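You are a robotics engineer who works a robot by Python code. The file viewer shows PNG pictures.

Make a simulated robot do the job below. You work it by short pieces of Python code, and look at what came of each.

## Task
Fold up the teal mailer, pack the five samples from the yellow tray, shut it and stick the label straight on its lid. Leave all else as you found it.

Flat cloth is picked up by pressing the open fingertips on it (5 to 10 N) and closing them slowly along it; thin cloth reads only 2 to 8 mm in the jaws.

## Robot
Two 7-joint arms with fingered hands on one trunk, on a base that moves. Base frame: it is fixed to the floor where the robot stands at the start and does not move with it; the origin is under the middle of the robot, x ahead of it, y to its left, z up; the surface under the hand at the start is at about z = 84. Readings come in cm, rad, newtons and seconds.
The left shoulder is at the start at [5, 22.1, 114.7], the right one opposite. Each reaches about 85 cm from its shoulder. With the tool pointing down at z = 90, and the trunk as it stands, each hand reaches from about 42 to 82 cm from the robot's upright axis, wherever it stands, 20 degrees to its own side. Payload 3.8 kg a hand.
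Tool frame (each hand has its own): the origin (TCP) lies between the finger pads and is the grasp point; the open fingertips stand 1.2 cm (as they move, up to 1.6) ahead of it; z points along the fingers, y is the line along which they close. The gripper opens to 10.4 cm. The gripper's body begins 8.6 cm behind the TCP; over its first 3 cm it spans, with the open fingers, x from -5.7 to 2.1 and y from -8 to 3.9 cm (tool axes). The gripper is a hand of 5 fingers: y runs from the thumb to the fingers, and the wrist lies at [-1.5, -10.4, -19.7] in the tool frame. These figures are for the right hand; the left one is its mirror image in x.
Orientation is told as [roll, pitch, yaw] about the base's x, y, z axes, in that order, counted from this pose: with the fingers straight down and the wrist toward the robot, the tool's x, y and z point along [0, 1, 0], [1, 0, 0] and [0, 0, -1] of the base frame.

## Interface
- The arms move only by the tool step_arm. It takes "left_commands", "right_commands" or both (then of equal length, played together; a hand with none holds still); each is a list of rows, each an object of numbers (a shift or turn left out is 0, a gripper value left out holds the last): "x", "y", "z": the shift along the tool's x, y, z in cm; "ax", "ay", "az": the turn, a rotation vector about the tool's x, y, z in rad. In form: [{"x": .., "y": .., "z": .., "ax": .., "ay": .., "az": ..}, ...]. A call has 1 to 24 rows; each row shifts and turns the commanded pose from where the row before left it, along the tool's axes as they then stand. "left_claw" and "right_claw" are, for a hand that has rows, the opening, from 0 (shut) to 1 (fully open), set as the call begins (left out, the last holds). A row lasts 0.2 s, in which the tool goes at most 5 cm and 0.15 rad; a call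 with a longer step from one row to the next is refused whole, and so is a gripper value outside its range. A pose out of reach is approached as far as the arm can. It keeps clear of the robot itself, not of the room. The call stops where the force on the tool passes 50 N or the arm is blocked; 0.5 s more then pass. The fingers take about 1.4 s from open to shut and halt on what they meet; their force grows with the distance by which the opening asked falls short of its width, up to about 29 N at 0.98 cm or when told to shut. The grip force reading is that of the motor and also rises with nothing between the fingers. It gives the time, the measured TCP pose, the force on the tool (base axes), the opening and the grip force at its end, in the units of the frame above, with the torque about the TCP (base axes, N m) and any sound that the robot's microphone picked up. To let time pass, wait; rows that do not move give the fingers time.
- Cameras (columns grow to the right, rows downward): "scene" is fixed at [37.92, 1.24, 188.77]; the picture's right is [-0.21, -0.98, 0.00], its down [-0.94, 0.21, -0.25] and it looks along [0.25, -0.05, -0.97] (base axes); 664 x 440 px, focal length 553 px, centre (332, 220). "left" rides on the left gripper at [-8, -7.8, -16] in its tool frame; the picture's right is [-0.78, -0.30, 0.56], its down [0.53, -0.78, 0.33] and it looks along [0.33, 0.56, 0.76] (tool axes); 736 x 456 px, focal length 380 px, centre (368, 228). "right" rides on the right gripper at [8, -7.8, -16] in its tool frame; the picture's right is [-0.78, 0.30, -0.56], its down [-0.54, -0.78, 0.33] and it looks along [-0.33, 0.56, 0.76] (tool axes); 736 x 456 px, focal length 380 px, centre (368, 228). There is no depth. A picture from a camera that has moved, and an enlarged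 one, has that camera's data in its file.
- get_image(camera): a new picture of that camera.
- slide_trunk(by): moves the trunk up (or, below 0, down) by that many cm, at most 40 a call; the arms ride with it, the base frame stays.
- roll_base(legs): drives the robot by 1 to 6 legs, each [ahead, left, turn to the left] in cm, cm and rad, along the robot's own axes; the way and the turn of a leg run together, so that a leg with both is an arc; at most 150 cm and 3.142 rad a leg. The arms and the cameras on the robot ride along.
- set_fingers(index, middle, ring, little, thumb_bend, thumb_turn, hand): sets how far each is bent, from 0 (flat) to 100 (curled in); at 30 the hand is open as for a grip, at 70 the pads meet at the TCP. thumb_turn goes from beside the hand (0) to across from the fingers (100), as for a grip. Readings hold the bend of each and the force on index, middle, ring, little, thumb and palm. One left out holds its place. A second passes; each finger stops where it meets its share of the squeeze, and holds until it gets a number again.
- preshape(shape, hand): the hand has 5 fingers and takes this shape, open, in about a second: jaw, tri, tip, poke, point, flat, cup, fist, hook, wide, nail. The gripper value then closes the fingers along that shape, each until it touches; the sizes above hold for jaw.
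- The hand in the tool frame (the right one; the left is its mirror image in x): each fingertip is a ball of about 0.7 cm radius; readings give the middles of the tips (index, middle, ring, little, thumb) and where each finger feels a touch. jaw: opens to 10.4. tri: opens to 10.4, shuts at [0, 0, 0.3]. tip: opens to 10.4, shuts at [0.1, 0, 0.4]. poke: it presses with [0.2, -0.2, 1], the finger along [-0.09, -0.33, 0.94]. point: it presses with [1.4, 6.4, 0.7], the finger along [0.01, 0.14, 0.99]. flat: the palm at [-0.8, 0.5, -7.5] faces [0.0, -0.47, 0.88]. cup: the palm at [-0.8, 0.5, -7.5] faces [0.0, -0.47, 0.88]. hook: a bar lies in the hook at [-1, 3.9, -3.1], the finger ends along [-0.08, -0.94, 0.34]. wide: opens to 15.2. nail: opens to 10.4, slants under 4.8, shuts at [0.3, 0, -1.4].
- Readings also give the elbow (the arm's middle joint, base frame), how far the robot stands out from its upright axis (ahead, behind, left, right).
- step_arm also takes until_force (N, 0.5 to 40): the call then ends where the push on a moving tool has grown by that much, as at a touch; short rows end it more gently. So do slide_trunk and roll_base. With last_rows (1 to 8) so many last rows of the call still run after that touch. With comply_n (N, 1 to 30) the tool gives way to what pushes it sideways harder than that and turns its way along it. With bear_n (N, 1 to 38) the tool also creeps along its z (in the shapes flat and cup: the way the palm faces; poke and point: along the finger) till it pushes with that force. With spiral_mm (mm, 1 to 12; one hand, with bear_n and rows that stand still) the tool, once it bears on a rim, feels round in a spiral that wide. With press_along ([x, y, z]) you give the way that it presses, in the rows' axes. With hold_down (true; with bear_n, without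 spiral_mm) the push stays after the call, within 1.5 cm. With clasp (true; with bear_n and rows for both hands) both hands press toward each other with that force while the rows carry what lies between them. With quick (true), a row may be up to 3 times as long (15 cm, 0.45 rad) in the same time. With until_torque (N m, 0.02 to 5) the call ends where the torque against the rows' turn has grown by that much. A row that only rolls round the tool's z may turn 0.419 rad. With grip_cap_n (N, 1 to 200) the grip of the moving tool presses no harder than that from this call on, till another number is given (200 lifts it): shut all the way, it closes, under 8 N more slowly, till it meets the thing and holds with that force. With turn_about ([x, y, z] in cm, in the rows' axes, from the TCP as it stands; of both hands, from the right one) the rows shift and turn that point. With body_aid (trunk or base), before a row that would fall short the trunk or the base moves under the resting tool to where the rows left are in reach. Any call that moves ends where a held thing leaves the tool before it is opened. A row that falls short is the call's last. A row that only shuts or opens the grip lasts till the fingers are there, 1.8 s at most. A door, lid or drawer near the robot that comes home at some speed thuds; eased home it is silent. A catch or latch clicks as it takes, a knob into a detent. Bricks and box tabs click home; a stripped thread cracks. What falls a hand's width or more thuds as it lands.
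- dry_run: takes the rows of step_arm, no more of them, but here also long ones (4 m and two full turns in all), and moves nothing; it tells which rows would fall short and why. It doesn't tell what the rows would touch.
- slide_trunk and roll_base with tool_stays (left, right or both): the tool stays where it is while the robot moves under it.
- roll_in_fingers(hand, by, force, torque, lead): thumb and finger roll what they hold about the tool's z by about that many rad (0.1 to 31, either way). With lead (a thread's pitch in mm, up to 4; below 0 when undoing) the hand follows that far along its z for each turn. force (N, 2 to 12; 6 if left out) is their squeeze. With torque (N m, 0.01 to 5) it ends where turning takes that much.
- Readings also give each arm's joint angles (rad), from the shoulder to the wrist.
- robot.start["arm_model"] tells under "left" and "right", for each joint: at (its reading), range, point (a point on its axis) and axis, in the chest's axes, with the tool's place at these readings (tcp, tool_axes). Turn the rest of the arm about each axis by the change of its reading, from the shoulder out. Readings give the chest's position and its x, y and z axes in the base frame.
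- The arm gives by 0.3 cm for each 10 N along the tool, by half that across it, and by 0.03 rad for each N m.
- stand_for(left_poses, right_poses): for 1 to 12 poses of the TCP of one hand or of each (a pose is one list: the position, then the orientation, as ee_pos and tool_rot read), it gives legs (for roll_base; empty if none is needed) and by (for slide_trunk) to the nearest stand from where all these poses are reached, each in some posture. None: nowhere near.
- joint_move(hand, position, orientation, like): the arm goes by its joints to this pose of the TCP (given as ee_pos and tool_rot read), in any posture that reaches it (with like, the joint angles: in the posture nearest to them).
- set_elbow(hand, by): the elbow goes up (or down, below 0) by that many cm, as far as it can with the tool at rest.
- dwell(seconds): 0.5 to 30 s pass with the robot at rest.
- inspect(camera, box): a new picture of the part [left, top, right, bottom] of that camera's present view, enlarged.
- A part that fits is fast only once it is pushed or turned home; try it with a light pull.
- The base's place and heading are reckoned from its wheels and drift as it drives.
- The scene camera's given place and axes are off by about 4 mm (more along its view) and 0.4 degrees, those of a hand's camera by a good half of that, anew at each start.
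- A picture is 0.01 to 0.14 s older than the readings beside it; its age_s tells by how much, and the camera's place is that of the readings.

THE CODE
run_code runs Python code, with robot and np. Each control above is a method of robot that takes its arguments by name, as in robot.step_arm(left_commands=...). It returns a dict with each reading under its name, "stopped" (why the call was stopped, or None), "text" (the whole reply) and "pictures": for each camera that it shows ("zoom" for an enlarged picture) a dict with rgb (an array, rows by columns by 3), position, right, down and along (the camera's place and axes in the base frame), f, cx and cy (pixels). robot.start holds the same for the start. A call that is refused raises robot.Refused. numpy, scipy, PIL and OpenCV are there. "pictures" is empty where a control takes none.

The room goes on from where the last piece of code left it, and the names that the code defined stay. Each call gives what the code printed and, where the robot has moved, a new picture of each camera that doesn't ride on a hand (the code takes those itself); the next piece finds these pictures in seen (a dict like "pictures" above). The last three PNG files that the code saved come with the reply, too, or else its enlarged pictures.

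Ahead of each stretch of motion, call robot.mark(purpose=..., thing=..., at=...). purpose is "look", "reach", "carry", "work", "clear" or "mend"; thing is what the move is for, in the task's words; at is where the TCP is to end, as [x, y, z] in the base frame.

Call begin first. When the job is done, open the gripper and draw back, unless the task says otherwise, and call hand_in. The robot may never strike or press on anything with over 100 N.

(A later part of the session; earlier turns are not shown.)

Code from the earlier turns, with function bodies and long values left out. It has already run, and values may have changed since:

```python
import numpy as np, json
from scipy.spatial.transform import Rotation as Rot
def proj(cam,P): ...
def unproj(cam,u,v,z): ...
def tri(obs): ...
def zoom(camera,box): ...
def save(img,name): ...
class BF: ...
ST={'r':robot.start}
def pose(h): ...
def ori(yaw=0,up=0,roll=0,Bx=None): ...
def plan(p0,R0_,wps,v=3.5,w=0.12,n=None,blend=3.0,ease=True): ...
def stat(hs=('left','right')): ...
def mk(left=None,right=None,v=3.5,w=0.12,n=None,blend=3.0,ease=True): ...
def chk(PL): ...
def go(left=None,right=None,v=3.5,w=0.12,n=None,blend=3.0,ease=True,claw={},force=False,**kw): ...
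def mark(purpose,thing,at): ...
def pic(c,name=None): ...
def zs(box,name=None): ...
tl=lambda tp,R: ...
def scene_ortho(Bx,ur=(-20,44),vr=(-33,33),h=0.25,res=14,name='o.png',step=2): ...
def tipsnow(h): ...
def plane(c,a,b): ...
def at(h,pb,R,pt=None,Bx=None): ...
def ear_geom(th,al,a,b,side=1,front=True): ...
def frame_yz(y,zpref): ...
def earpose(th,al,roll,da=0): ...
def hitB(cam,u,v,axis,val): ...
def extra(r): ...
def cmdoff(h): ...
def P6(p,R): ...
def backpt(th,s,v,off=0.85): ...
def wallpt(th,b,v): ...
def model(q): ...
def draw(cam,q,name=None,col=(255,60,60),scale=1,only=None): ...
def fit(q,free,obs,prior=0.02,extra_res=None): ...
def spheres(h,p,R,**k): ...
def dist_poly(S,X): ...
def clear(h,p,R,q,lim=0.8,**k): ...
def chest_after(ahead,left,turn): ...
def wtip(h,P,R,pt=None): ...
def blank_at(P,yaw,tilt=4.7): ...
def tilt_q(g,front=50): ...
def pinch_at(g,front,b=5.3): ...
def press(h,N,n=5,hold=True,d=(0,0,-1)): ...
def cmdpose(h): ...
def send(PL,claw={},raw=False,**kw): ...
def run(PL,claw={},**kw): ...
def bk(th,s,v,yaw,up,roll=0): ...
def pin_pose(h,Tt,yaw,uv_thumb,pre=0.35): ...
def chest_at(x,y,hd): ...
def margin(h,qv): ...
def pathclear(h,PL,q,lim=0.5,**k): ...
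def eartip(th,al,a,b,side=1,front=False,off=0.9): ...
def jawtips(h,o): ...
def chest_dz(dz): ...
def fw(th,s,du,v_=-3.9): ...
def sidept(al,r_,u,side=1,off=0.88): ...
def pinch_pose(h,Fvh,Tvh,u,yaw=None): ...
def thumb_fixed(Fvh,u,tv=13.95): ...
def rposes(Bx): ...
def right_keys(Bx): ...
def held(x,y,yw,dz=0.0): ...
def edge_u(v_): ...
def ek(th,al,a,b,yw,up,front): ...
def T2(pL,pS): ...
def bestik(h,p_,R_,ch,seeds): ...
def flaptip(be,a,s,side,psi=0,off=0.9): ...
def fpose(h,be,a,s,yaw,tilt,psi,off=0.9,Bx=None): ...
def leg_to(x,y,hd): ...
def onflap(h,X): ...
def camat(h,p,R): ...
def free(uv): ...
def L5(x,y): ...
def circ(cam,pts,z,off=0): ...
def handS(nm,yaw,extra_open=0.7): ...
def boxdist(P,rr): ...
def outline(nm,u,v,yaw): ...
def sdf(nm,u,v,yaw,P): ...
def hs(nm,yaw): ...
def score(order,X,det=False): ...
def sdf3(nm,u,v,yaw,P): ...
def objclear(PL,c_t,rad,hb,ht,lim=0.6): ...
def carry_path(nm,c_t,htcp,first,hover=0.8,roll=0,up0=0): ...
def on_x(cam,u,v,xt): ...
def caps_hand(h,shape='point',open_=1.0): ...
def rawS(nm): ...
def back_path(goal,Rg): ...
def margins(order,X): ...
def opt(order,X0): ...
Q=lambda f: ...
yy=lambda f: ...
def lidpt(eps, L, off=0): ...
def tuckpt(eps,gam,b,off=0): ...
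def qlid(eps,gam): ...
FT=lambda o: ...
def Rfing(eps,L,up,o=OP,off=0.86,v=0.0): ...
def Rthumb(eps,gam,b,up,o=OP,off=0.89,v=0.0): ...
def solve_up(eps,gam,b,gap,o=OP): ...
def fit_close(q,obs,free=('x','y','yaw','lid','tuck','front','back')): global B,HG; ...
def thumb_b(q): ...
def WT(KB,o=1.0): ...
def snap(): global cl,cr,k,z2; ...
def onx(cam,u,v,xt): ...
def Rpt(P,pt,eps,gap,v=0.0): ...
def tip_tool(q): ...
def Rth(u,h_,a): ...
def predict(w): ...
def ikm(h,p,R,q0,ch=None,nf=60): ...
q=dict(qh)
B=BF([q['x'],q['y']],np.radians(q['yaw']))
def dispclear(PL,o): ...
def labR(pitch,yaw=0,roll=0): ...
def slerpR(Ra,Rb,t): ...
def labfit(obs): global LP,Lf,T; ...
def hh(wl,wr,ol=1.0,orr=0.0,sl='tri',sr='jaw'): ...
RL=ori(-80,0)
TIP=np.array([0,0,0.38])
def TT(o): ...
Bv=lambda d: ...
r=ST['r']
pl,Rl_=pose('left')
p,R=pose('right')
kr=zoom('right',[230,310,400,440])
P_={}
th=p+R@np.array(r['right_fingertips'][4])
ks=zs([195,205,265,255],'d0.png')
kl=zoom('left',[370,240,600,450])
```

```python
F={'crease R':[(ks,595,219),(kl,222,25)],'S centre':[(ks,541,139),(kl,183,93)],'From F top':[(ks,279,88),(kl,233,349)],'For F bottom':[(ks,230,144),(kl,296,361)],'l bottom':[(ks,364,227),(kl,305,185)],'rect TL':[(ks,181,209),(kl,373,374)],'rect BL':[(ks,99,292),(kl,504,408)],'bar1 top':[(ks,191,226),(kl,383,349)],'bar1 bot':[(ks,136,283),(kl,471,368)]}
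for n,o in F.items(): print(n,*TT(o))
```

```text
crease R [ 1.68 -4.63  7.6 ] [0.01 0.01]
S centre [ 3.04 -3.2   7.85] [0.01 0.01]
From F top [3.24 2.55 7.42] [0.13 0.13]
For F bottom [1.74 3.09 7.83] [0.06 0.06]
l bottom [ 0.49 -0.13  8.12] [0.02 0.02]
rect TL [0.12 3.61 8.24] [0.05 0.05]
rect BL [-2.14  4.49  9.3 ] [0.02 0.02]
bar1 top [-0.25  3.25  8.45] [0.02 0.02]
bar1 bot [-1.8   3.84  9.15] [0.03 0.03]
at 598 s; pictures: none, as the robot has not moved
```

```python
p,R=pose('right'); THo=np.array([0.05,-2.9,0.35])
wl=pose('left')
for up in (64,58,52):
  for yw in (-5,5):
    Rn=ori(yw,up)
    wA=at('right',[-2.7,1.0,10.2],Rn,THo); wB=at('right',[-2.3,0.95,11.6],Rn,np.array([0,0,0.25]))
    x,e=ikm('right',*wA,np.array(ST['r']['right_joint angles']))
    print(up,yw,B.b(wA[0]).round(1),round(margin('right',x),2),hh(wl,wA,ol=0.33,orr=0.4),hh(wl,wB,ol=0.33,orr=0.0),clear('right',*wA,q,1.2,shape='jaw',open_=0.4),clear('right',*wB,q,1.2,shape='jaw',open_=0.0))
```

```text
64 -5 [-1.8  0.9 13. ] 0.51 (0.9, np.str_('thumb'), np.str_('finger')) (3.1, np.str_('thumb'), np.str_('finger')) {} {}
64 5 [-1.7  1.  13. ] 0.63 (0.9, np.str_('thumb'), np.str_('finger')) (2.9, np.str_('thumb'), np.str_('finger')) {} {}
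58 -5 [-1.5  0.8 12.8] 0.49 (0.4, np.str_('thumb'), np.str_('finger')) (2.8, np.str_('thumb'), np.str_('finger')) {} {}
58 5 [-1.5  1.1 12.8] 0.6 (0.4, np.str_('thumb'), np.str_('finger')) (2.6, np.str_('thumb'), np.str_('finger')) {} {}
52 -5 [-1.2  0.8 12.7] 0.47 (0.0, np.str_('thumb'), np.str_('finger')) (2.5, np.str_('thumb'), np.str_('finger')) {} {}
52 5 [-1.2  1.1 12.7] 0.55 (-0.0, np.str_('thumb'), np.str_('finger')) (2.3, np.str_('thumb'), np.str_('finger')) {} {}
at 598 s; pictures: none, as the robot has not moved
```

```python
Rn=ori(0,66); p,R=pose('right')
th0=B.b(p+R@THo); print(th0)
def thpath(a,b,Ra,Rb,pt,n):
    return [at('right',np.array(a)+(np.array(b)-np.array(a))*t,slerpR(Ra,Rb,t),pt) for t in np.linspace(0,1,n+1)[1:]]
Rm=slerpR(R,Rn,0.62)
W=thpath(th0,[-2.9,0.9,10.1],R,Rm,THo,4)
PL=mk(right=W,v=1.0,w=0.11,blend=0.5)
for w_ in PL['right']: print(B.b(w_[0]).round(1),hh(wl,w_,ol=0.33,orr=0.4),clear('right',*w_,q,1.0,shape='jaw',open_=0.4))
print(chk(PL))
```

```text
[-3.47562816 -2.25109311 10.78214909]
[-3.8 -4.4 12.4] (5.2, np.str_('finger'), np.str_('finger')) {}
[-3.6 -3.8 12.5] (4.7, np.str_('finger'), np.str_('finger')) {}
[-3.4 -3.2 12.6] (4.3, np.str_('palm'), np.str_('finger')) {}
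[-3.1 -2.6 12.6] (3.8, np.str_('palm'), np.str_('finger')) {}
[-2.9 -1.9 12.7] (3.3, np.str_('palm'), np.str_('finger')) {}
[-2.7 -1.3 12.7] (3.1, np.str_('palm'), np.str_('finger')) {}
[-2.5 -0.6 12.7] (2.6, np.str_('thumb'), np.str_('finger')) {}
[-2.4 -0.3 12.7] (2.2, np.str_('thumb'), np.str_('finger')) {}
True
at 598 s; pictures: scene
```

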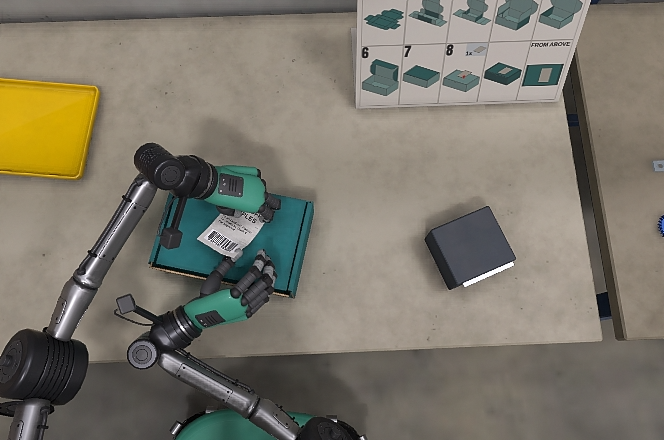

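```python
mark('mend','label',W[-1][0])
PL=mk(right=W,v=0.8,w=0.08,blend=0.5)
r=send(PL)
stat(); print(r['right_fingertips'])
ks=zs([185,195,275,275],'d0.png')
kl=zoom('left',[300,130,700,456]); save(kl['rgb'],'l0.png')
kr=zoom('right',[180,250,450,456]); save(kr['rgb'],'r1.png')
```

```text
> left_touch: [-, [0.74, 2.15, 1.12], -, -, [-0.42, -2.77, 1.22]]
right n 10 err [-0.02  0.22  0.01] 0.005
L tcp [66.11  9.06 93.41] box [ 3.82 -2.27  9.41] rpy [   0.2    0.  -103.8] F [-1.0, -0.4, 4.2] w 3.55 ff [0.0, 3.6, 0.0, 0.0, 0.5, 0.1] q [1.4, 0.17, -0.88, 0.89, 1.44, -1.44, -0.97]
R tcp [61.2  13.62 96.74] box [-2.51 -0.07 12.74] rpy [ 45.7 -61.  -77.8] F [0.0, -0.7, 0.6] w 4.19 ff [0.0, 0.1, 0.0, 0.0, 0.1, 0.0] q [0.8, 0.05, -1.26, 1.56, 1.94, 1.69, -1.38]
[[0.55, 2.86, 0.37], [-1.08, 2.84, 0.36], [-2.84, 2.92, 0.01], [-4.26, 3.04, -1.25], [0.01, -2.85, 0.37]]
at 600 s; pictures: scene, d0.png, l0.png, r1.png
```

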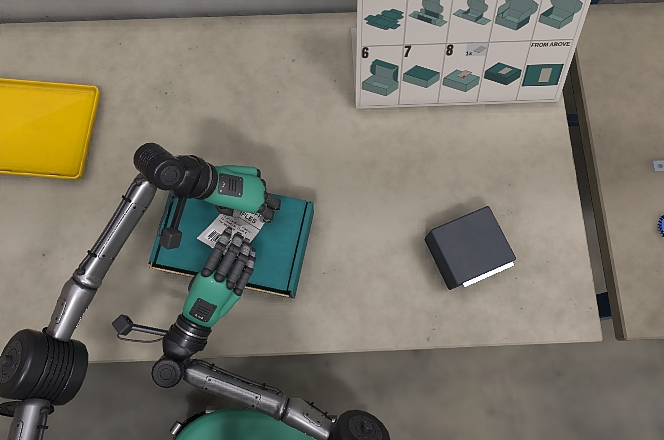

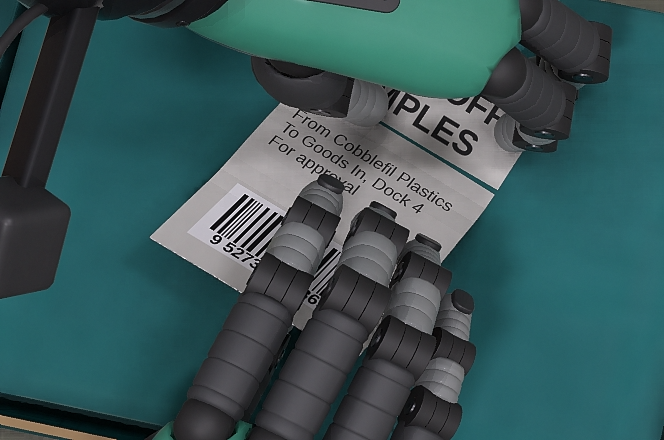

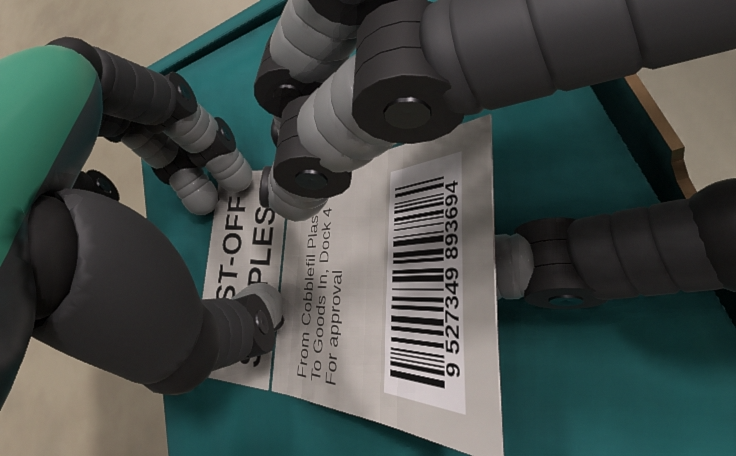

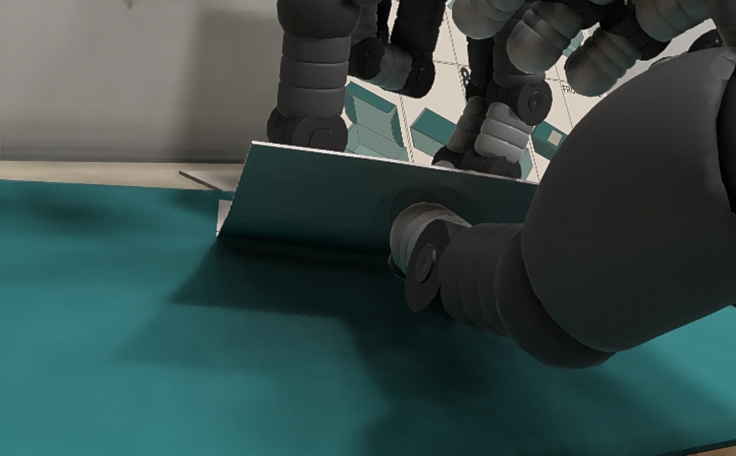

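```python
print('nl',*TT([(ks,150,237),(kr,253,142)]))
print('nl3',*TT([(ks,150,237),(kr,253,142),(kl,505,470)]))
nl=tri([(ks,150,237),(kr,253,142)])[0]
for dz in (-0.3,0,0.3):
    X=unproj(kl,490,117,nl[2]+dz); d=B.b(nl)-B.b(X); print('nr',B.b(X).round(2),np.linalg.norm(d).round(2),np.degrees(np.arctan2(d[1],d[0]))-90)
p,R=pose('right'); th=p+R@np.array(r['right_fingertips'][4]); print('thumb',B.b(th).round(2),np.round(proj(kl,th)),np.round(proj(kr,th)))
print('crease R',*TT([(ks,498,191),(kl,289,170)]))
print('crease L',*TT([(kl,270,390),(kr,218,237)]))
```

```text
nl [-2.73  4.98 11.54] [0.01 0.01]
nl3 [-2.83  5.16 11.55] [0.2  0.14 0.29]
nr [-5.48 -2.06 11.24] 7.57 -21.341147396639087
nr [-5.49 -1.94 11.54] 7.44 -21.70638732068494
nr [-5.49 -1.81 11.84] 7.33 -22.08343824391484
thumb [-2.97  1.03 10.13] [447. 268.] [418. 225.]
crease R [ 1.74 -4.67  7.62] [0.03 0.03]
crease L [4.17 2.64 7.88] [0.2 0.2]
at 600 s; pictures: none, as the robot has not moved
```

```python
Lf0=np.array([[0,1,0],[0,0,1],[1,0,0.]])
def pinchR(lyaw,pitch,spin,roll=0):
    return Rot.from_euler('xyz',[np.radians(roll),np.radians(pitch),B.ang+np.radians(lyaw)]).as_matrix()@Rot.from_euler('z',np.radians(spin)).as_matrix()@Lf0.T
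Rp=pinchR(-21,25,15,0); p,R=pose('right'); print(np.degrees(Rot.from_matrix(Rp@R.T).magnitude()))
wB=at('right',[-2.7,1.3,11.25],Rp,np.array([0,0,0.25])); wA=at('right',[-3.0,1.3,10.3],Rp,np.array([0,-1.46,0.35]))
print(B.b(wA[0]).round(2),B.b(wB[0]).round(2),hh(pose('left'),wA,ol=0.33,orr=0.14),clear('right',*wA,q,1.2,shape='jaw',open_=0.14),clear('right',*wB,q,1.2,shape='jaw',open_=0.0))
mark('mend','label',wB[0])
r=run(mk(right=[wA],v=0.6,w=0.07),claw={'right':0.14},grip_cap_n=4)
print(r['right_fingertips'])
r=send({'right':plan(*pose('right'),[wB],0.15,0.05,5,0.5,False)},claw={'right':0.0},grip_cap_n=4)
stat(); print(r['right_fingertips'],r['right_grasp_force'])
ks=zs([185,195,275,275],'d0.png')
kl=zoom('left',[300,130,700,456]); save(kl['rgb'],'l0.png')
kr=zoom('right',[180,250,450,456]); save(kr['rgb'],'r1.png')
```

```text
15.34846730035
[-2.74  1.1  11.77] [-2.93  1.32 11.35] (2.9, np.str_('thumb'), np.str_('finger')) {'thumb-front': 1.1} {'thumb-front': 0.8}
  > left_touch: [-, [0.71, 2.18, 1.23], -, -, -]
right n 5 err [ 0.01 -0.05  0.01] 0.005
[[0.58, 1.19, 0.27], [-1.05, 1.48, 0.27], [-2.81, 1.49, -0.04], [-4.2, 1.69, -1.12], [-0.02, -1.25, 0.25]]
  > left_touch: [-, [0.65, 2.23, 1.22], -, -, -]
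  > right_touch: [[0.57, -0.11, 0.34], [-1.07, -0.06, 0.39], -, -, [-0.12, -0.2, 0.34]]
right n 5 err [-0.03 -0.03  0.12] 0.004
L tcp [66.12  9.05 93.42] box [ 3.84 -2.27  9.42] rpy [ 4.000e-01 -1.000e-01 -1.037e+02] F [0.1, 0.8, 3.5] w 3.54 ff [0.1, 3.6, 0.0, 0.0, 0.1, 0.0] q [1.4, 0.17, -0.88, 0.89, 1.45, -1.44, -0.97]
R tcp [61.35 15.03 95.47] box [-2.94  1.28 11.47] rpy [ 14.5 -65.  -44.3] F [-1.2, -1.5, 0.6] w 0.0 ff [3.6, 1.4, 0.0, 0.1, 3.6, 0.1] q [0.82, 0.11, -1.31, 1.63, 2.03, 1.59, -1.6]
[[0.6, 0.42, 0.46], [-1.08, 0.55, 0.42], [-2.82, -0.14, 0.01], [-4.26, 0.17, -1.16], [-0.13, -0.81, 0.35]] 4.6
at 603 s; pictures: scene, d0.png, l0.png, r1.png
```

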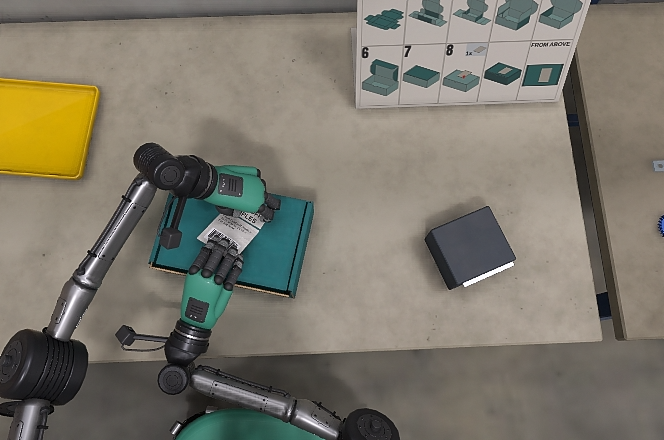

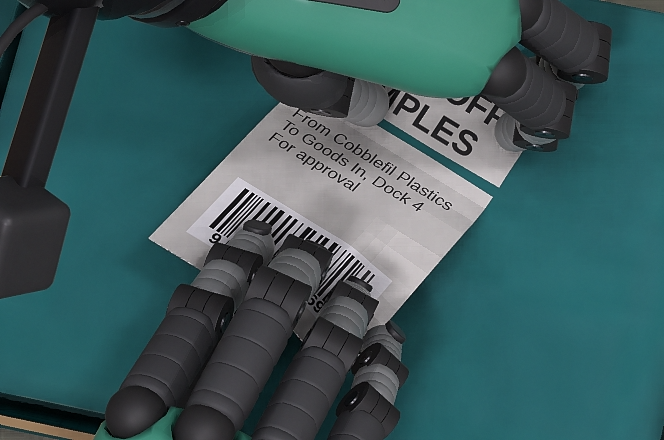

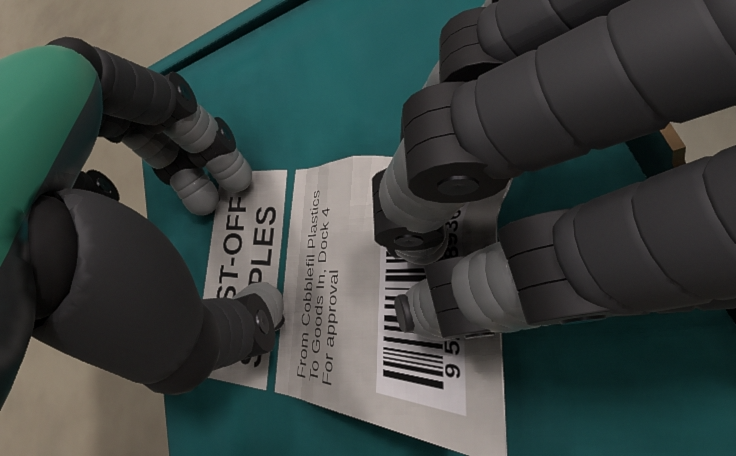

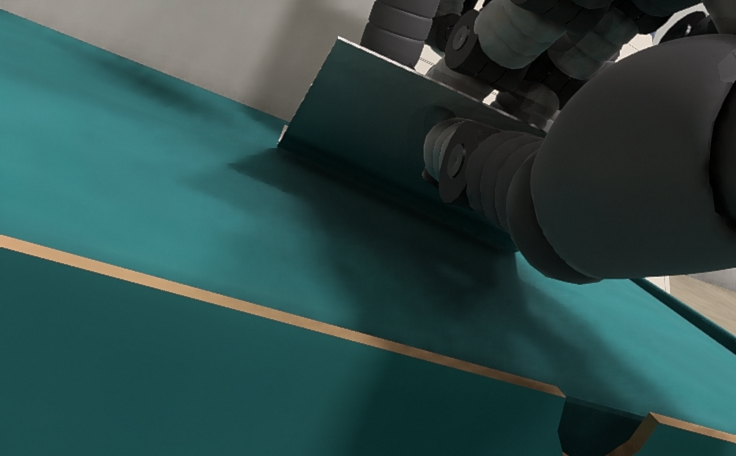

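```python
pl,Rl_=pose('left')
WL=[(pl+Bv([0,0,3.0]),RL),(B.w([4.2,5.5,14.5]),RL)]
mark('mend','label',WL[-1][0])
r=run(mk(left=WL,v=1.6,blend=1.2))
stat(); print(r['right_fingertips'])
ks=zs([185,185,285,265],'d0.png')
kl=pic('left','l0.png')
kr=zoom('right',[180,250,450,456]); save(kr['rgb'],'r1.png')
```

```text
> right_touch: [[0.55, -0.05, 0.37], [-1.16, -0.12, 0.48], -, -, [0.04, -0.22, 0.31]]
left n 8 err [ 0.1  -0.25  0.13] 0.011
L tcp [69.69 15.77 98.63] box [ 4.39  5.32 14.63] rpy [  -0.2    0.6 -103.7] F [-0.3, 0.1, 0.5] w 3.58 ff [0.0, 0.1, 0.1, 0.0, 0.0, 0.0] q [1.49, 0.26, -0.81, 0.83, 1.48, -1.6, -1.05]
R tcp [61.41 15.17 95.24] box [-2.94  1.43 11.24] rpy [ 14.4 -65.  -44.2] F [-0.5, -0.2, -0.3] w 0.0 ff [3.2, 1.6, 0.1, 0.0, 4.2, 0.0] q [0.82, 0.11, -1.31, 1.63, 2.03, 1.59, -1.6]
[[0.6, 0.42, 0.46], [-1.2, 0.53, 0.38], [-2.82, -0.14, 0.01], [-4.26, 0.17, -1.16], [-0.04, -0.81, 0.27]]
at 606 s; pictures: scene, d0.png, l0.png, r1.png
```

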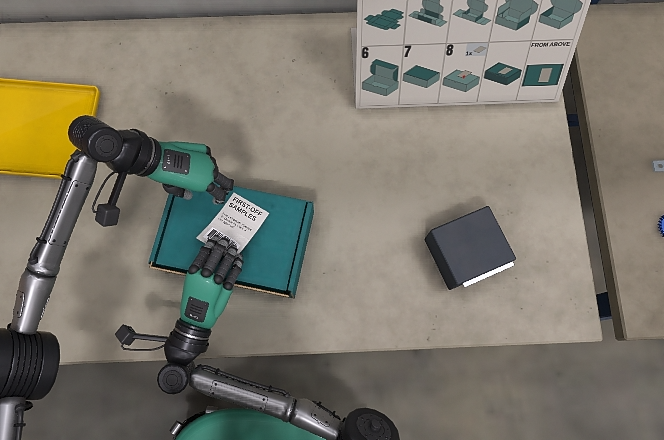

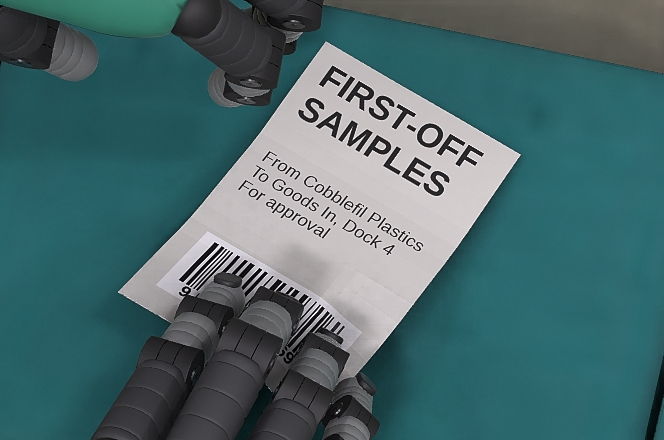

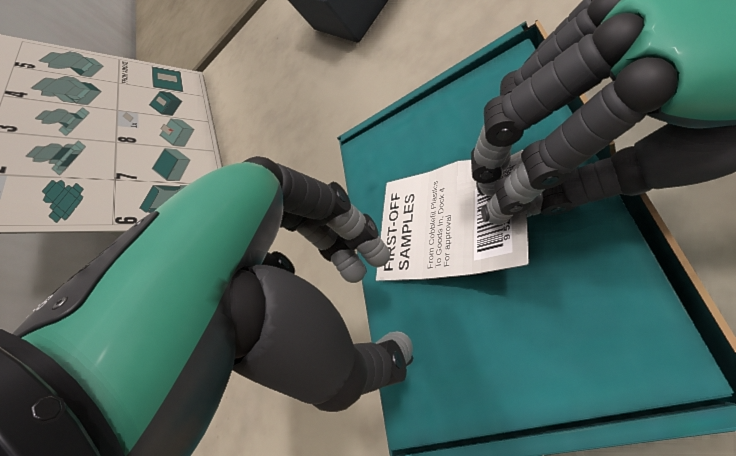

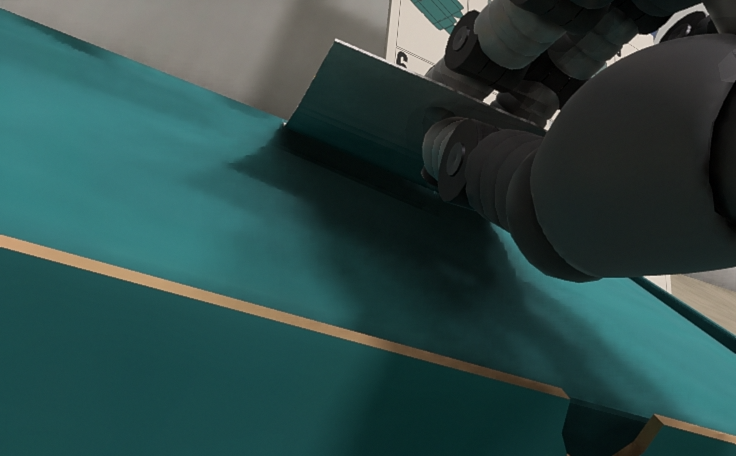

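```python
def labpose(k,fl,fr,z=92.4):
    a=B.b(unproj(k,*fl,z)); b=B.b(unproj(k,*fr,z)); y=np.degrees(np.arctan2(*(a-b)[[1,0]]))-90
    print('far edge',a.round(2),b.round(2),'w',np.linalg.norm(a-b).round(2),'yaw',y.round(2),'centre',((a+b)/2).round(2)); return (a+b)/2,y
c_,y_=labpose(ks,(325,42),(521,155))
print('fl',*TT([(ks,325,42),(kl,376,280)]),'fr',*TT([(ks,521,155),(kl,386,182)]),'nl',*TT([(ks,118,292),(kl,528,264),(kr,335,39)]))
p,R=pose('right'); Rz=Rot.from_euler('z',np.radians(-y_)).as_matrix()
Ct=B.w([6.0,-2.05,8.4]); pn=Ct+Rz@(p-B.w(c_)); pn[2]=p[2]+0.15; Rn=Rz@R
print(B.b(pn).round(2),clear('right',pn,Rn,q,1.2,shape='jaw',open_=0.0),clear('right',pn,Rn,q,1.2,shape='jaw',open_=0.15))
print(chk(mk(right=[(pn,Rn)],v=0.8,w=0.06)))
```

```text
far edge [7.37 1.51 8.4 ] [ 4.87 -5.74  8.4 ] w 7.67 yaw -19.06 centre [ 6.12 -2.11  8.4 ]
fl [7.53 1.63 8.03] [0.06 0.06] fr [ 4.98 -5.69  8.18] [0.06 0.06] nl [-2.79  5.21 11.42] [0.07 0.12 0.08]
[-3.72 -1.66 11.39] {'thumb-front': 0.9} {'thumb-front': 0.8, 'thumb-lid': 1.1}
True
at 606 s; pictures: scene
```

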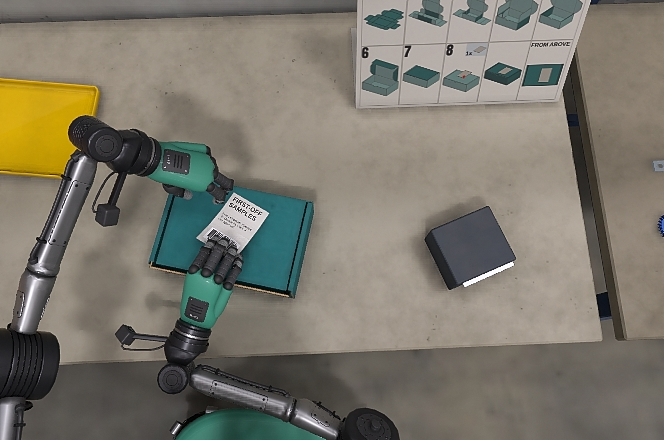

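```python
mark('mend','label',pn)
r=run(mk(right=[(pn,Rn)],v=0.7,w=0.055))
stat(('right',))
ks=zs([185,185,285,265],'d0.png')
kl=pic('left','l0.png')
```

```text
> right_touch: [[0.66, -0.07, 0.36], [-1.06, -0.18, 0.44], -, -, [-0.02, -0.05, 0.45]]
right n 8 err [ 0.08 -0.06  0.23] 0.004
R tcp [59.53 12.6  95.62] box [-3.62 -1.68 11.62] rpy [ 14.8 -64.9 -25.5] F [0.3, 0.2, -0.4] w 0.0 ff [3.4, 1.6, 0.0, 0.0, 4.3, 0.0] q [0.8, 0.47, -1.31, 1.96, 2.13, 1.27, -1.49]
at 608 s; pictures: scene, d0.png, l0.png
```

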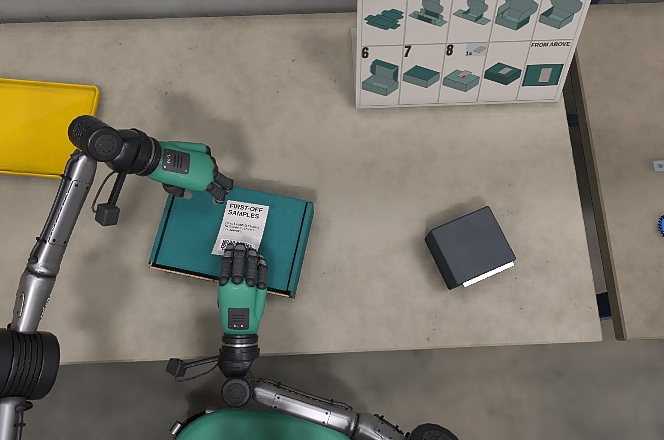

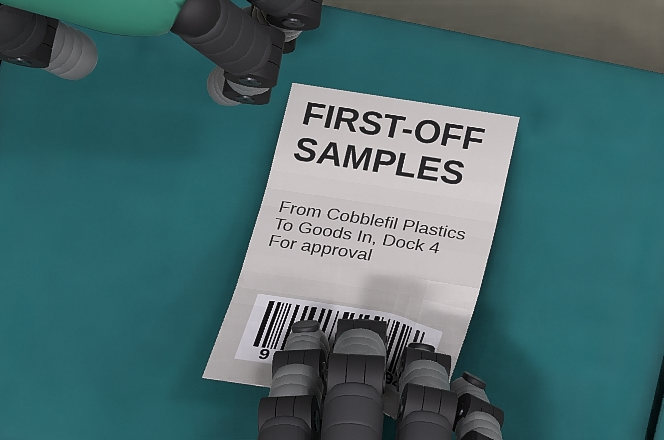

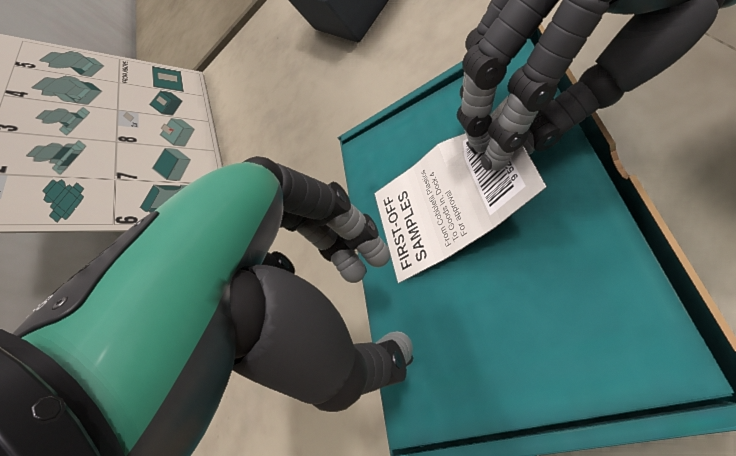

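```python
c_,y_=labpose(ks,(292,83),(519,117))
print('fl',*TT([(ks,292,83),(kl,399,282)]),'fr',*TT([(ks,519,117),(kl,374,194)]),'nl',*TT([(ks,202,378),(kl,546,187)]))
a=B.b(unproj(ks,325,5,92.5)); b=B.b(unproj(ks,660,71,92.5)); print('hinge',a.round(2),b.round(2),(np.degrees(np.arctan2(*(a-b)[[1,0]]))-90).round(2))
```

```text
far edge [5.78 2.24 8.4 ] [ 6.12 -5.38  8.4 ] w 7.62 yaw 2.57 centre [ 5.95 -1.57  8.4 ]
fl [5.92 2.37 7.9 ] [0.02 0.02] fr [ 6.3  -5.29  8.05] [0.09 0.09] nl [-4.95  1.87 11.51] [0.05 0.05]
hinge [8.59 1.8  8.5 ] [ 8.55 -9.61  8.5 ] -0.2
at 608 s; pictures: none, as the robot has not moved
```

```python
p,R=pose('right'); Rn=Rot.from_euler('z',np.radians(-2.6)).as_matrix()@R; pn=p+Bv([0.1,0,-0.1])
mark('mend','label',pn)
r=send({'right':plan(p,R,[(pn,Rn)],0.3,0.02,3,0.5,False)})
stat(('right',))
ks=zs([185,185,285,265],'d0.png')
```

```text
> right_touch: [[0.59, -0.15, 0.4], [-1.13, -0.08, 0.49], -, -, [-0.04, -0.05, 0.34]]
right n 3 err [-0.21 -0.16 -0.06] 0.003
R tcp [59.41 12.4  95.46] box [-3.65 -1.91 11.46] rpy [ 15.2 -64.8 -28.3] F [-0.4, 0.6, -0.5] w 0.0 ff [3.0, 1.7, 0.0, 0.0, 4.3, 0.1] q [0.81, 0.44, -1.32, 1.94, 2.12, 1.32, -1.5]
at 610 s; pictures: scene, d0.png
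```

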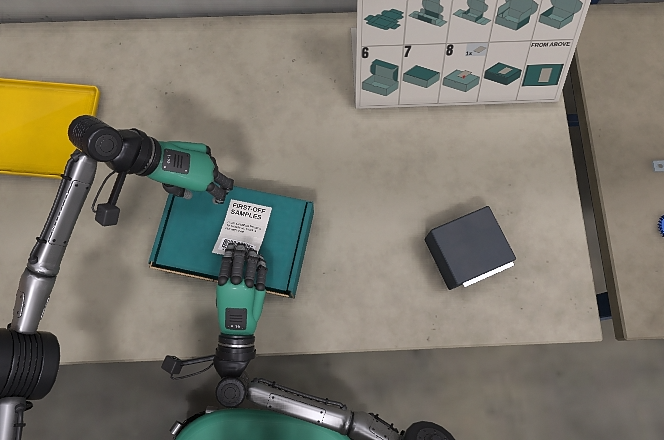

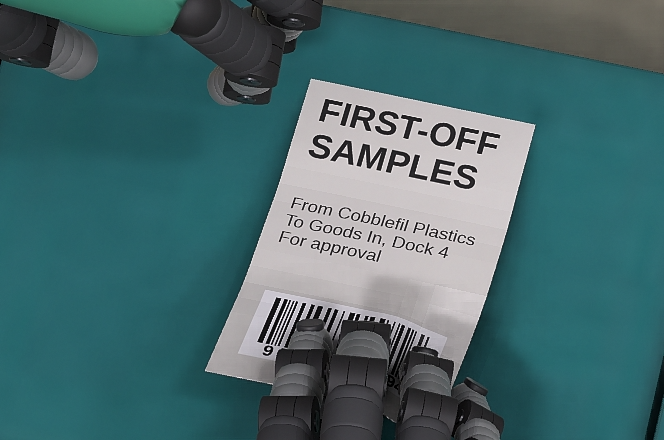

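```python
c_,y_=labpose(ks,(311,79),(535,124))
w1=at('left',[3.75,c_[1],12.0],RL,TIP); w2=at('left',[3.75,c_[1],10.1],RL,TIP)
print(hh(w2,pose('right'),ol=0.33))
mark('reach','label',w2[0])
r=run(mk(left=[w1,w2],v=1.6,w=0.06,blend=1.5))
mark('work','label',at('left',[3.75,c_[1],9.0],RL,TIP)[0])
r=press('left',8,n=8)
stat(); print(r['left_touch'], r['left_fingertips'], r['right_fingertips'])
ks=zs([185,185,285,265],'d0.png')
kl=pic('left','l0.png')
```

```text
far edge [6.03 1.66 8.4 ] [ 5.99 -5.95  8.4 ] w 7.61 yaw -0.35 centre [ 6.01 -2.15  8.4 ]
(4.8, np.str_('finger'), np.str_('finger'))
  > right_touch: [[0.57, -0.11, 0.45], [-1.08, -0.07, 0.38], -, -, [0.01, -0.2, 0.4]]
left n 7 err [-0.15  0.14  0.02] 0.005
  > left_mean force: [-0.21, -0.01, 4.15]
  > left_touch: [-, [1.29, 2.13, 1.12], -, -, [-0.45, -2.83, 1.24]]
  > right_mean force: [0.63, -0.2, -0.09]
  > right_touch: [[0.57, -0.13, 0.42], [-1.14, -0.15, 0.34], -, -, [0.0, -0.09, 0.34]]
left n 8 err [-0.17 -0.02 -1.  ] 0.009
L tcp [65.77  9.32 93.5 ] box [ 3.41 -2.17  9.5 ] rpy [ 1.000e-01 -3.000e-01 -1.037e+02] F [-0.8, -0.4, 8.4] w 3.55 ff [0.0, 4.2, 0.1, 0.0, 3.6, 0.1] q [1.38, 0.19, -0.88, 0.92, 1.45, -1.45, -0.96]
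R tcp [59.39 12.39 95.45] box [-3.67 -1.93 11.45] rpy [ 15.1 -64.8 -28.3] F [1.4, -0.7, -0.9] w 0.0 ff [3.3, 1.0, 0.1, 0.0, 4.3, 0.0] q [0.81, 0.44, -1.32, 1.93, 2.12, 1.32, -1.5]
[None, [1.29, 2.13, 1.12], None, None, [-0.45, -2.83, 1.24]] [[-0.82, 2.41, 0.39], [0.85, 2.38, 0.4], [2.5, -0.65, -5.5], [3.57, -0.9, -6.2], [-0.02, -2.48, 0.42]] [[0.64, 0.44, 0.52], [-1.15, 0.48, 0.42], [-2.82, -0.14, 0.01], [-4.26, 0.17, -1.16], [0.0, -0.71, 0.31]]
at 613 s; pictures: scene, d0.png, l0.png
```

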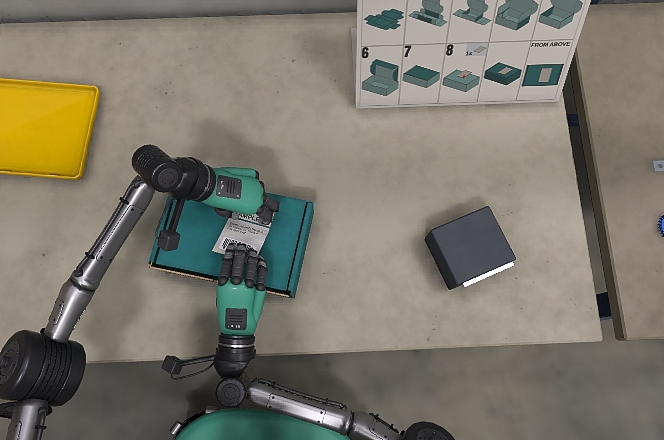

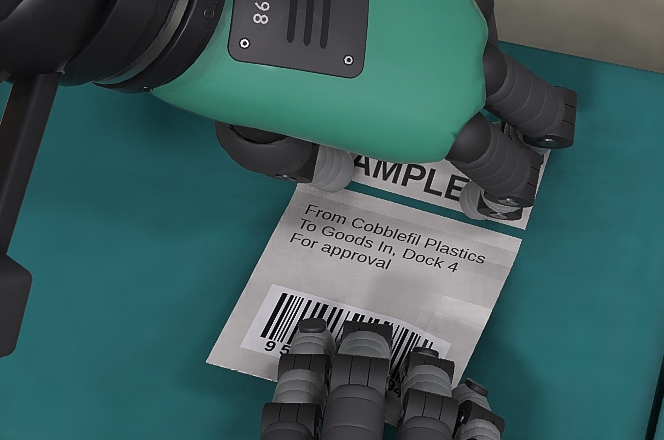

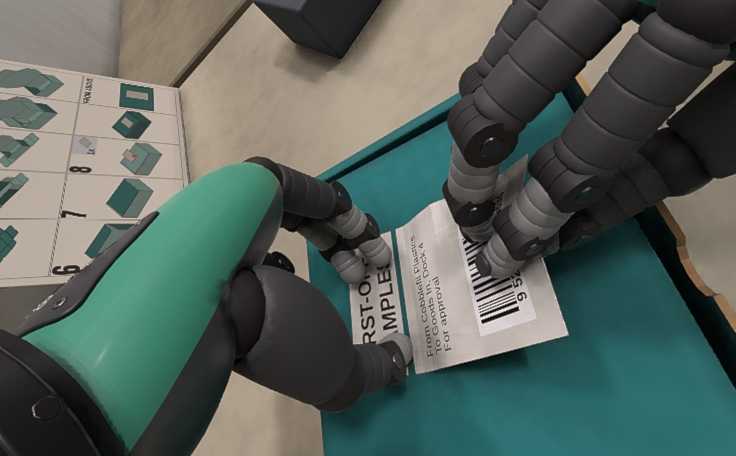

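```python
ks=zs([220,205,280,245],'d0.png')
kl=zoom('left',[330,180,580,390]); save(kl['rgb'],'l0.png')
```

```text
at 613 s; pictures: d0.png, l0.png
```

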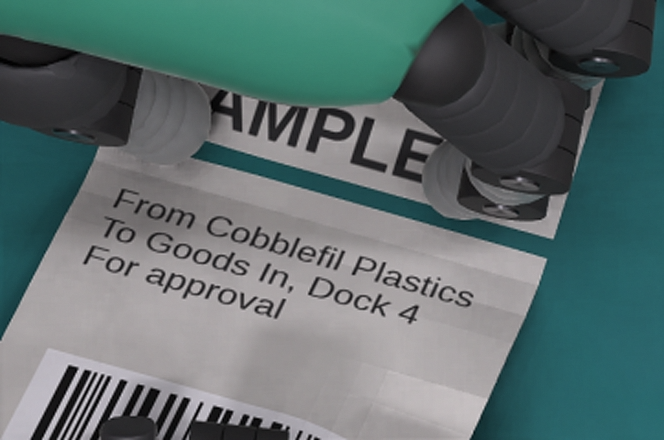

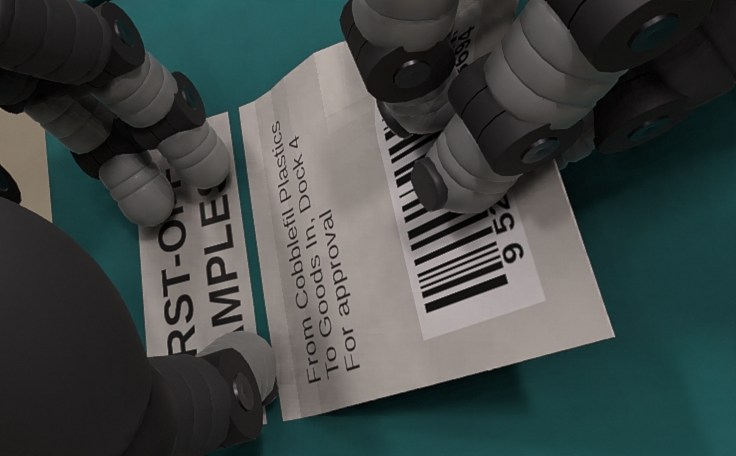

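```python
labpose(ks,(196,157),(546,259),92.2); labpose(ks,(207,143),(554,239),92.2)
labpose(kl,(283,420),(239,107),92.0)
print(*TT([(ks,546,259),(kl,239,107)]),*TT([(ks,554,239),(kl,229,112)]))
a=B.b(unproj(ks,604,82,92.3)); b=B.b(unproj(ks,554,239,92.2)); print(a.round(2),b.round(2),np.degrees(np.arctan2(*(a-b)[[1,0]])))
```

```text
far edge [ 2.67 -0.35  8.2 ] [ 2.13 -6.36  8.2 ] w 6.04 yaw -5.18 centre [ 2.4  -3.36  8.2 ]
far edge [ 2.94 -0.47  8.2 ] [ 2.48 -6.42  8.2 ] w 5.97 yaw -4.4 centre [ 2.71 -3.44  8.2 ]
far edge [2.69 1.54 8.  ] [ 2.09 -6.23  8.  ] w 7.79 yaw -4.43 centre [ 2.39 -2.34  8.  ]
[ 2.18 -6.31  7.85] [0.02 0.02] [ 2.55 -6.35  7.76] [0.03 0.03]
[ 5.21 -6.64  8.3 ] [ 2.48 -6.42  8.2 ] -4.667388929091514
at 613 s; pictures: none, as the robot has not moved
```

```python
pl,Rl_=pose('left'); p,R=pose('right')
Rn=Rot.from_euler('z',np.radians(4.7)).as_matrix()@R
PL={'left':[(pl+Bv([0.05*i,0,min(0.45,0.25*i)]),RL) for i in range(1,7)],'right':[(p+Bv([0,0.1*t,0]),slerpR(R,Rn,t)) for t in (0,0,0.25,0.5,0.75,1.0)]}
mark('mend','label',p)
r=send(PL)
stat()
ks=zs([220,205,280,245],'d0.png')
kl=zoom('left',[330,180,580,390]); save(kl['rgb'],'l0.png')
```

```text
> right_touch: [[0.64, -0.05, 0.48], [-0.96, -0.1, 0.33], -, -, [0.03, -0.11, 0.37]]
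left n 6 err [ 0.3   0.16 -0.28] 0.006
right n 6 err [ 0.12  0.24 -0.08] 0.006
L tcp [66.34  9.36 93.67] box [ 3.91 -1.9   9.67] rpy [ 0.000e+00  1.000e-01 -1.041e+02] F [0.0, 0.6, -0.5] w 3.62 ff [0.0, 0.0, 0.0, 0.1, 0.1, 0.0] q [1.4, 0.17, -0.88, 0.88, 1.45, -1.46, -0.98]
R tcp [59.55 12.72 95.37] box [-3.66 -1.56 11.37] rpy [ 15.2 -64.7 -23.9] F [-0.7, 0.4, 0.6] w 0.0 ff [3.6, 1.0, 0.1, 0.1, 4.6, 0.0] q [0.82, 0.49, -1.32, 1.96, 2.13, 1.24, -1.46]
at 615 s; pictures: scene, d0.png, l0.png
```

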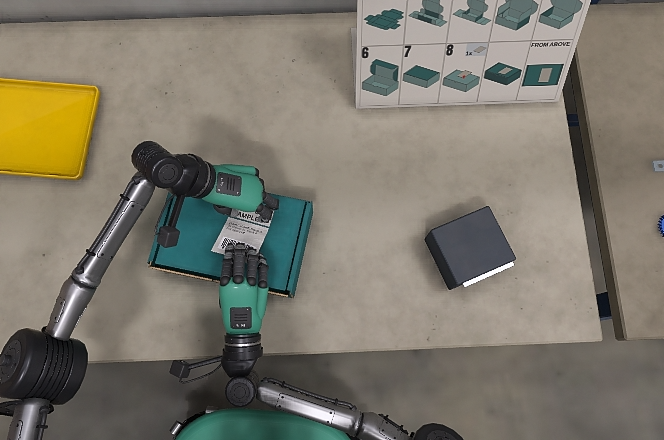

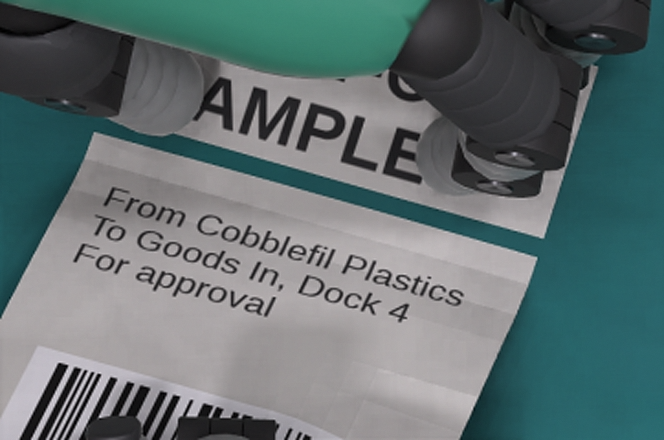

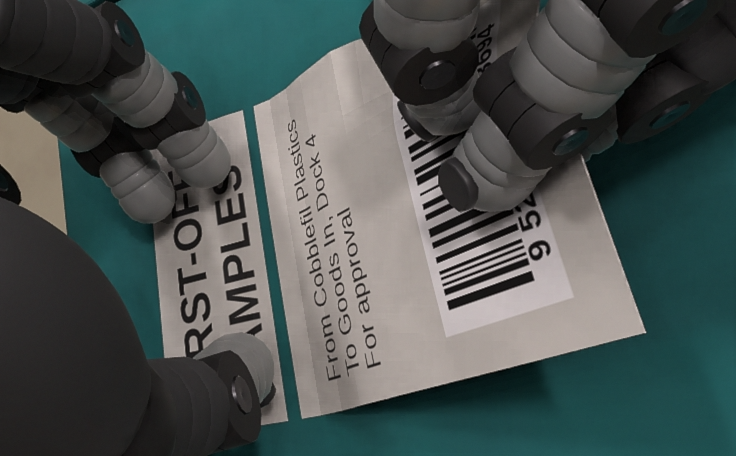

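```python
kb=zs([130,160,340,340],'d1.png')
labpose(ks,(93,132),(537,257),92.2)
kr=zoom('right',[180,250,450,456]); save(kr['rgb'],'r1.png')
```

```text
far edge [2.75 1.41 8.2 ] [ 2.13 -6.21  8.2 ] w 7.65 yaw -4.65 centre [ 2.44 -2.4   8.2 ]
at 615 s; pictures: d1.png, r1.png
```

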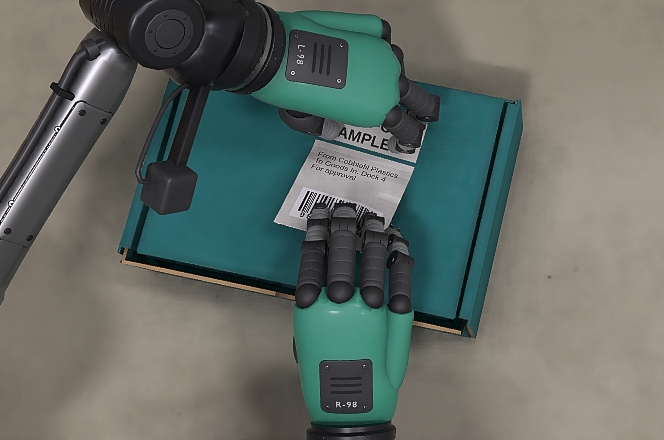

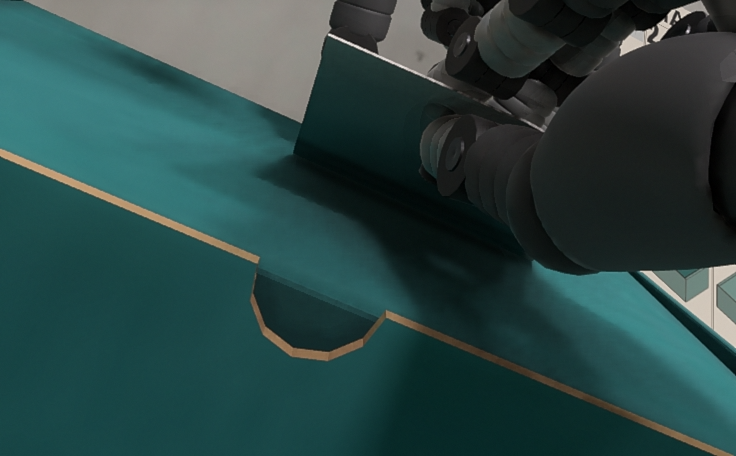

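```python
pl,Rl_=pose('left')
mark('mend','label',pl+Bv([0,0,1.8]))
r=run(mk(left=[(pl+Bv([0,0,1.8]),RL)],v=0.8))
stat()
ks=zs([220,205,280,245],'d0.png')
kl=zoom('left',[330,180,580,390]); save(kl['rgb'],'l0.png')
kr=zoom('right',[180,250,450,456]); save(kr['rgb'],'r1.png')
```

```text
> right_touch: [[0.64, -0.13, 0.43], [-0.96, -0.09, 0.32], -, -, [0.04, -0.11, 0.44]]
left n 4 err [-0.18 -0.03  0.2 ] 0.005
L tcp [66.16  9.33 95.67] box [ 3.76 -2.   11.67] rpy [-1.000e-01  2.000e-01 -1.036e+02] F [-0.2, 0.5, -0.7] w 3.62 ff [0.1, 0.1, 0.0, 0.0, 0.0, 0.0] q [1.43, 0.17, -0.87, 0.89, 1.45, -1.48, -0.95]
R tcp [59.55 12.71 95.36] box [-3.65 -1.57 11.36] rpy [ 15.2 -64.7 -24.1] F [0.0, -0.8, -0.3] w 0.0 ff [3.7, 1.0, 0.0, 0.1, 4.6, 0.1] q [0.82, 0.49, -1.32, 1.96, 2.13, 1.24, -1.46]
at 616 s; pictures: scene, d0.png, l0.png, r1.png
```

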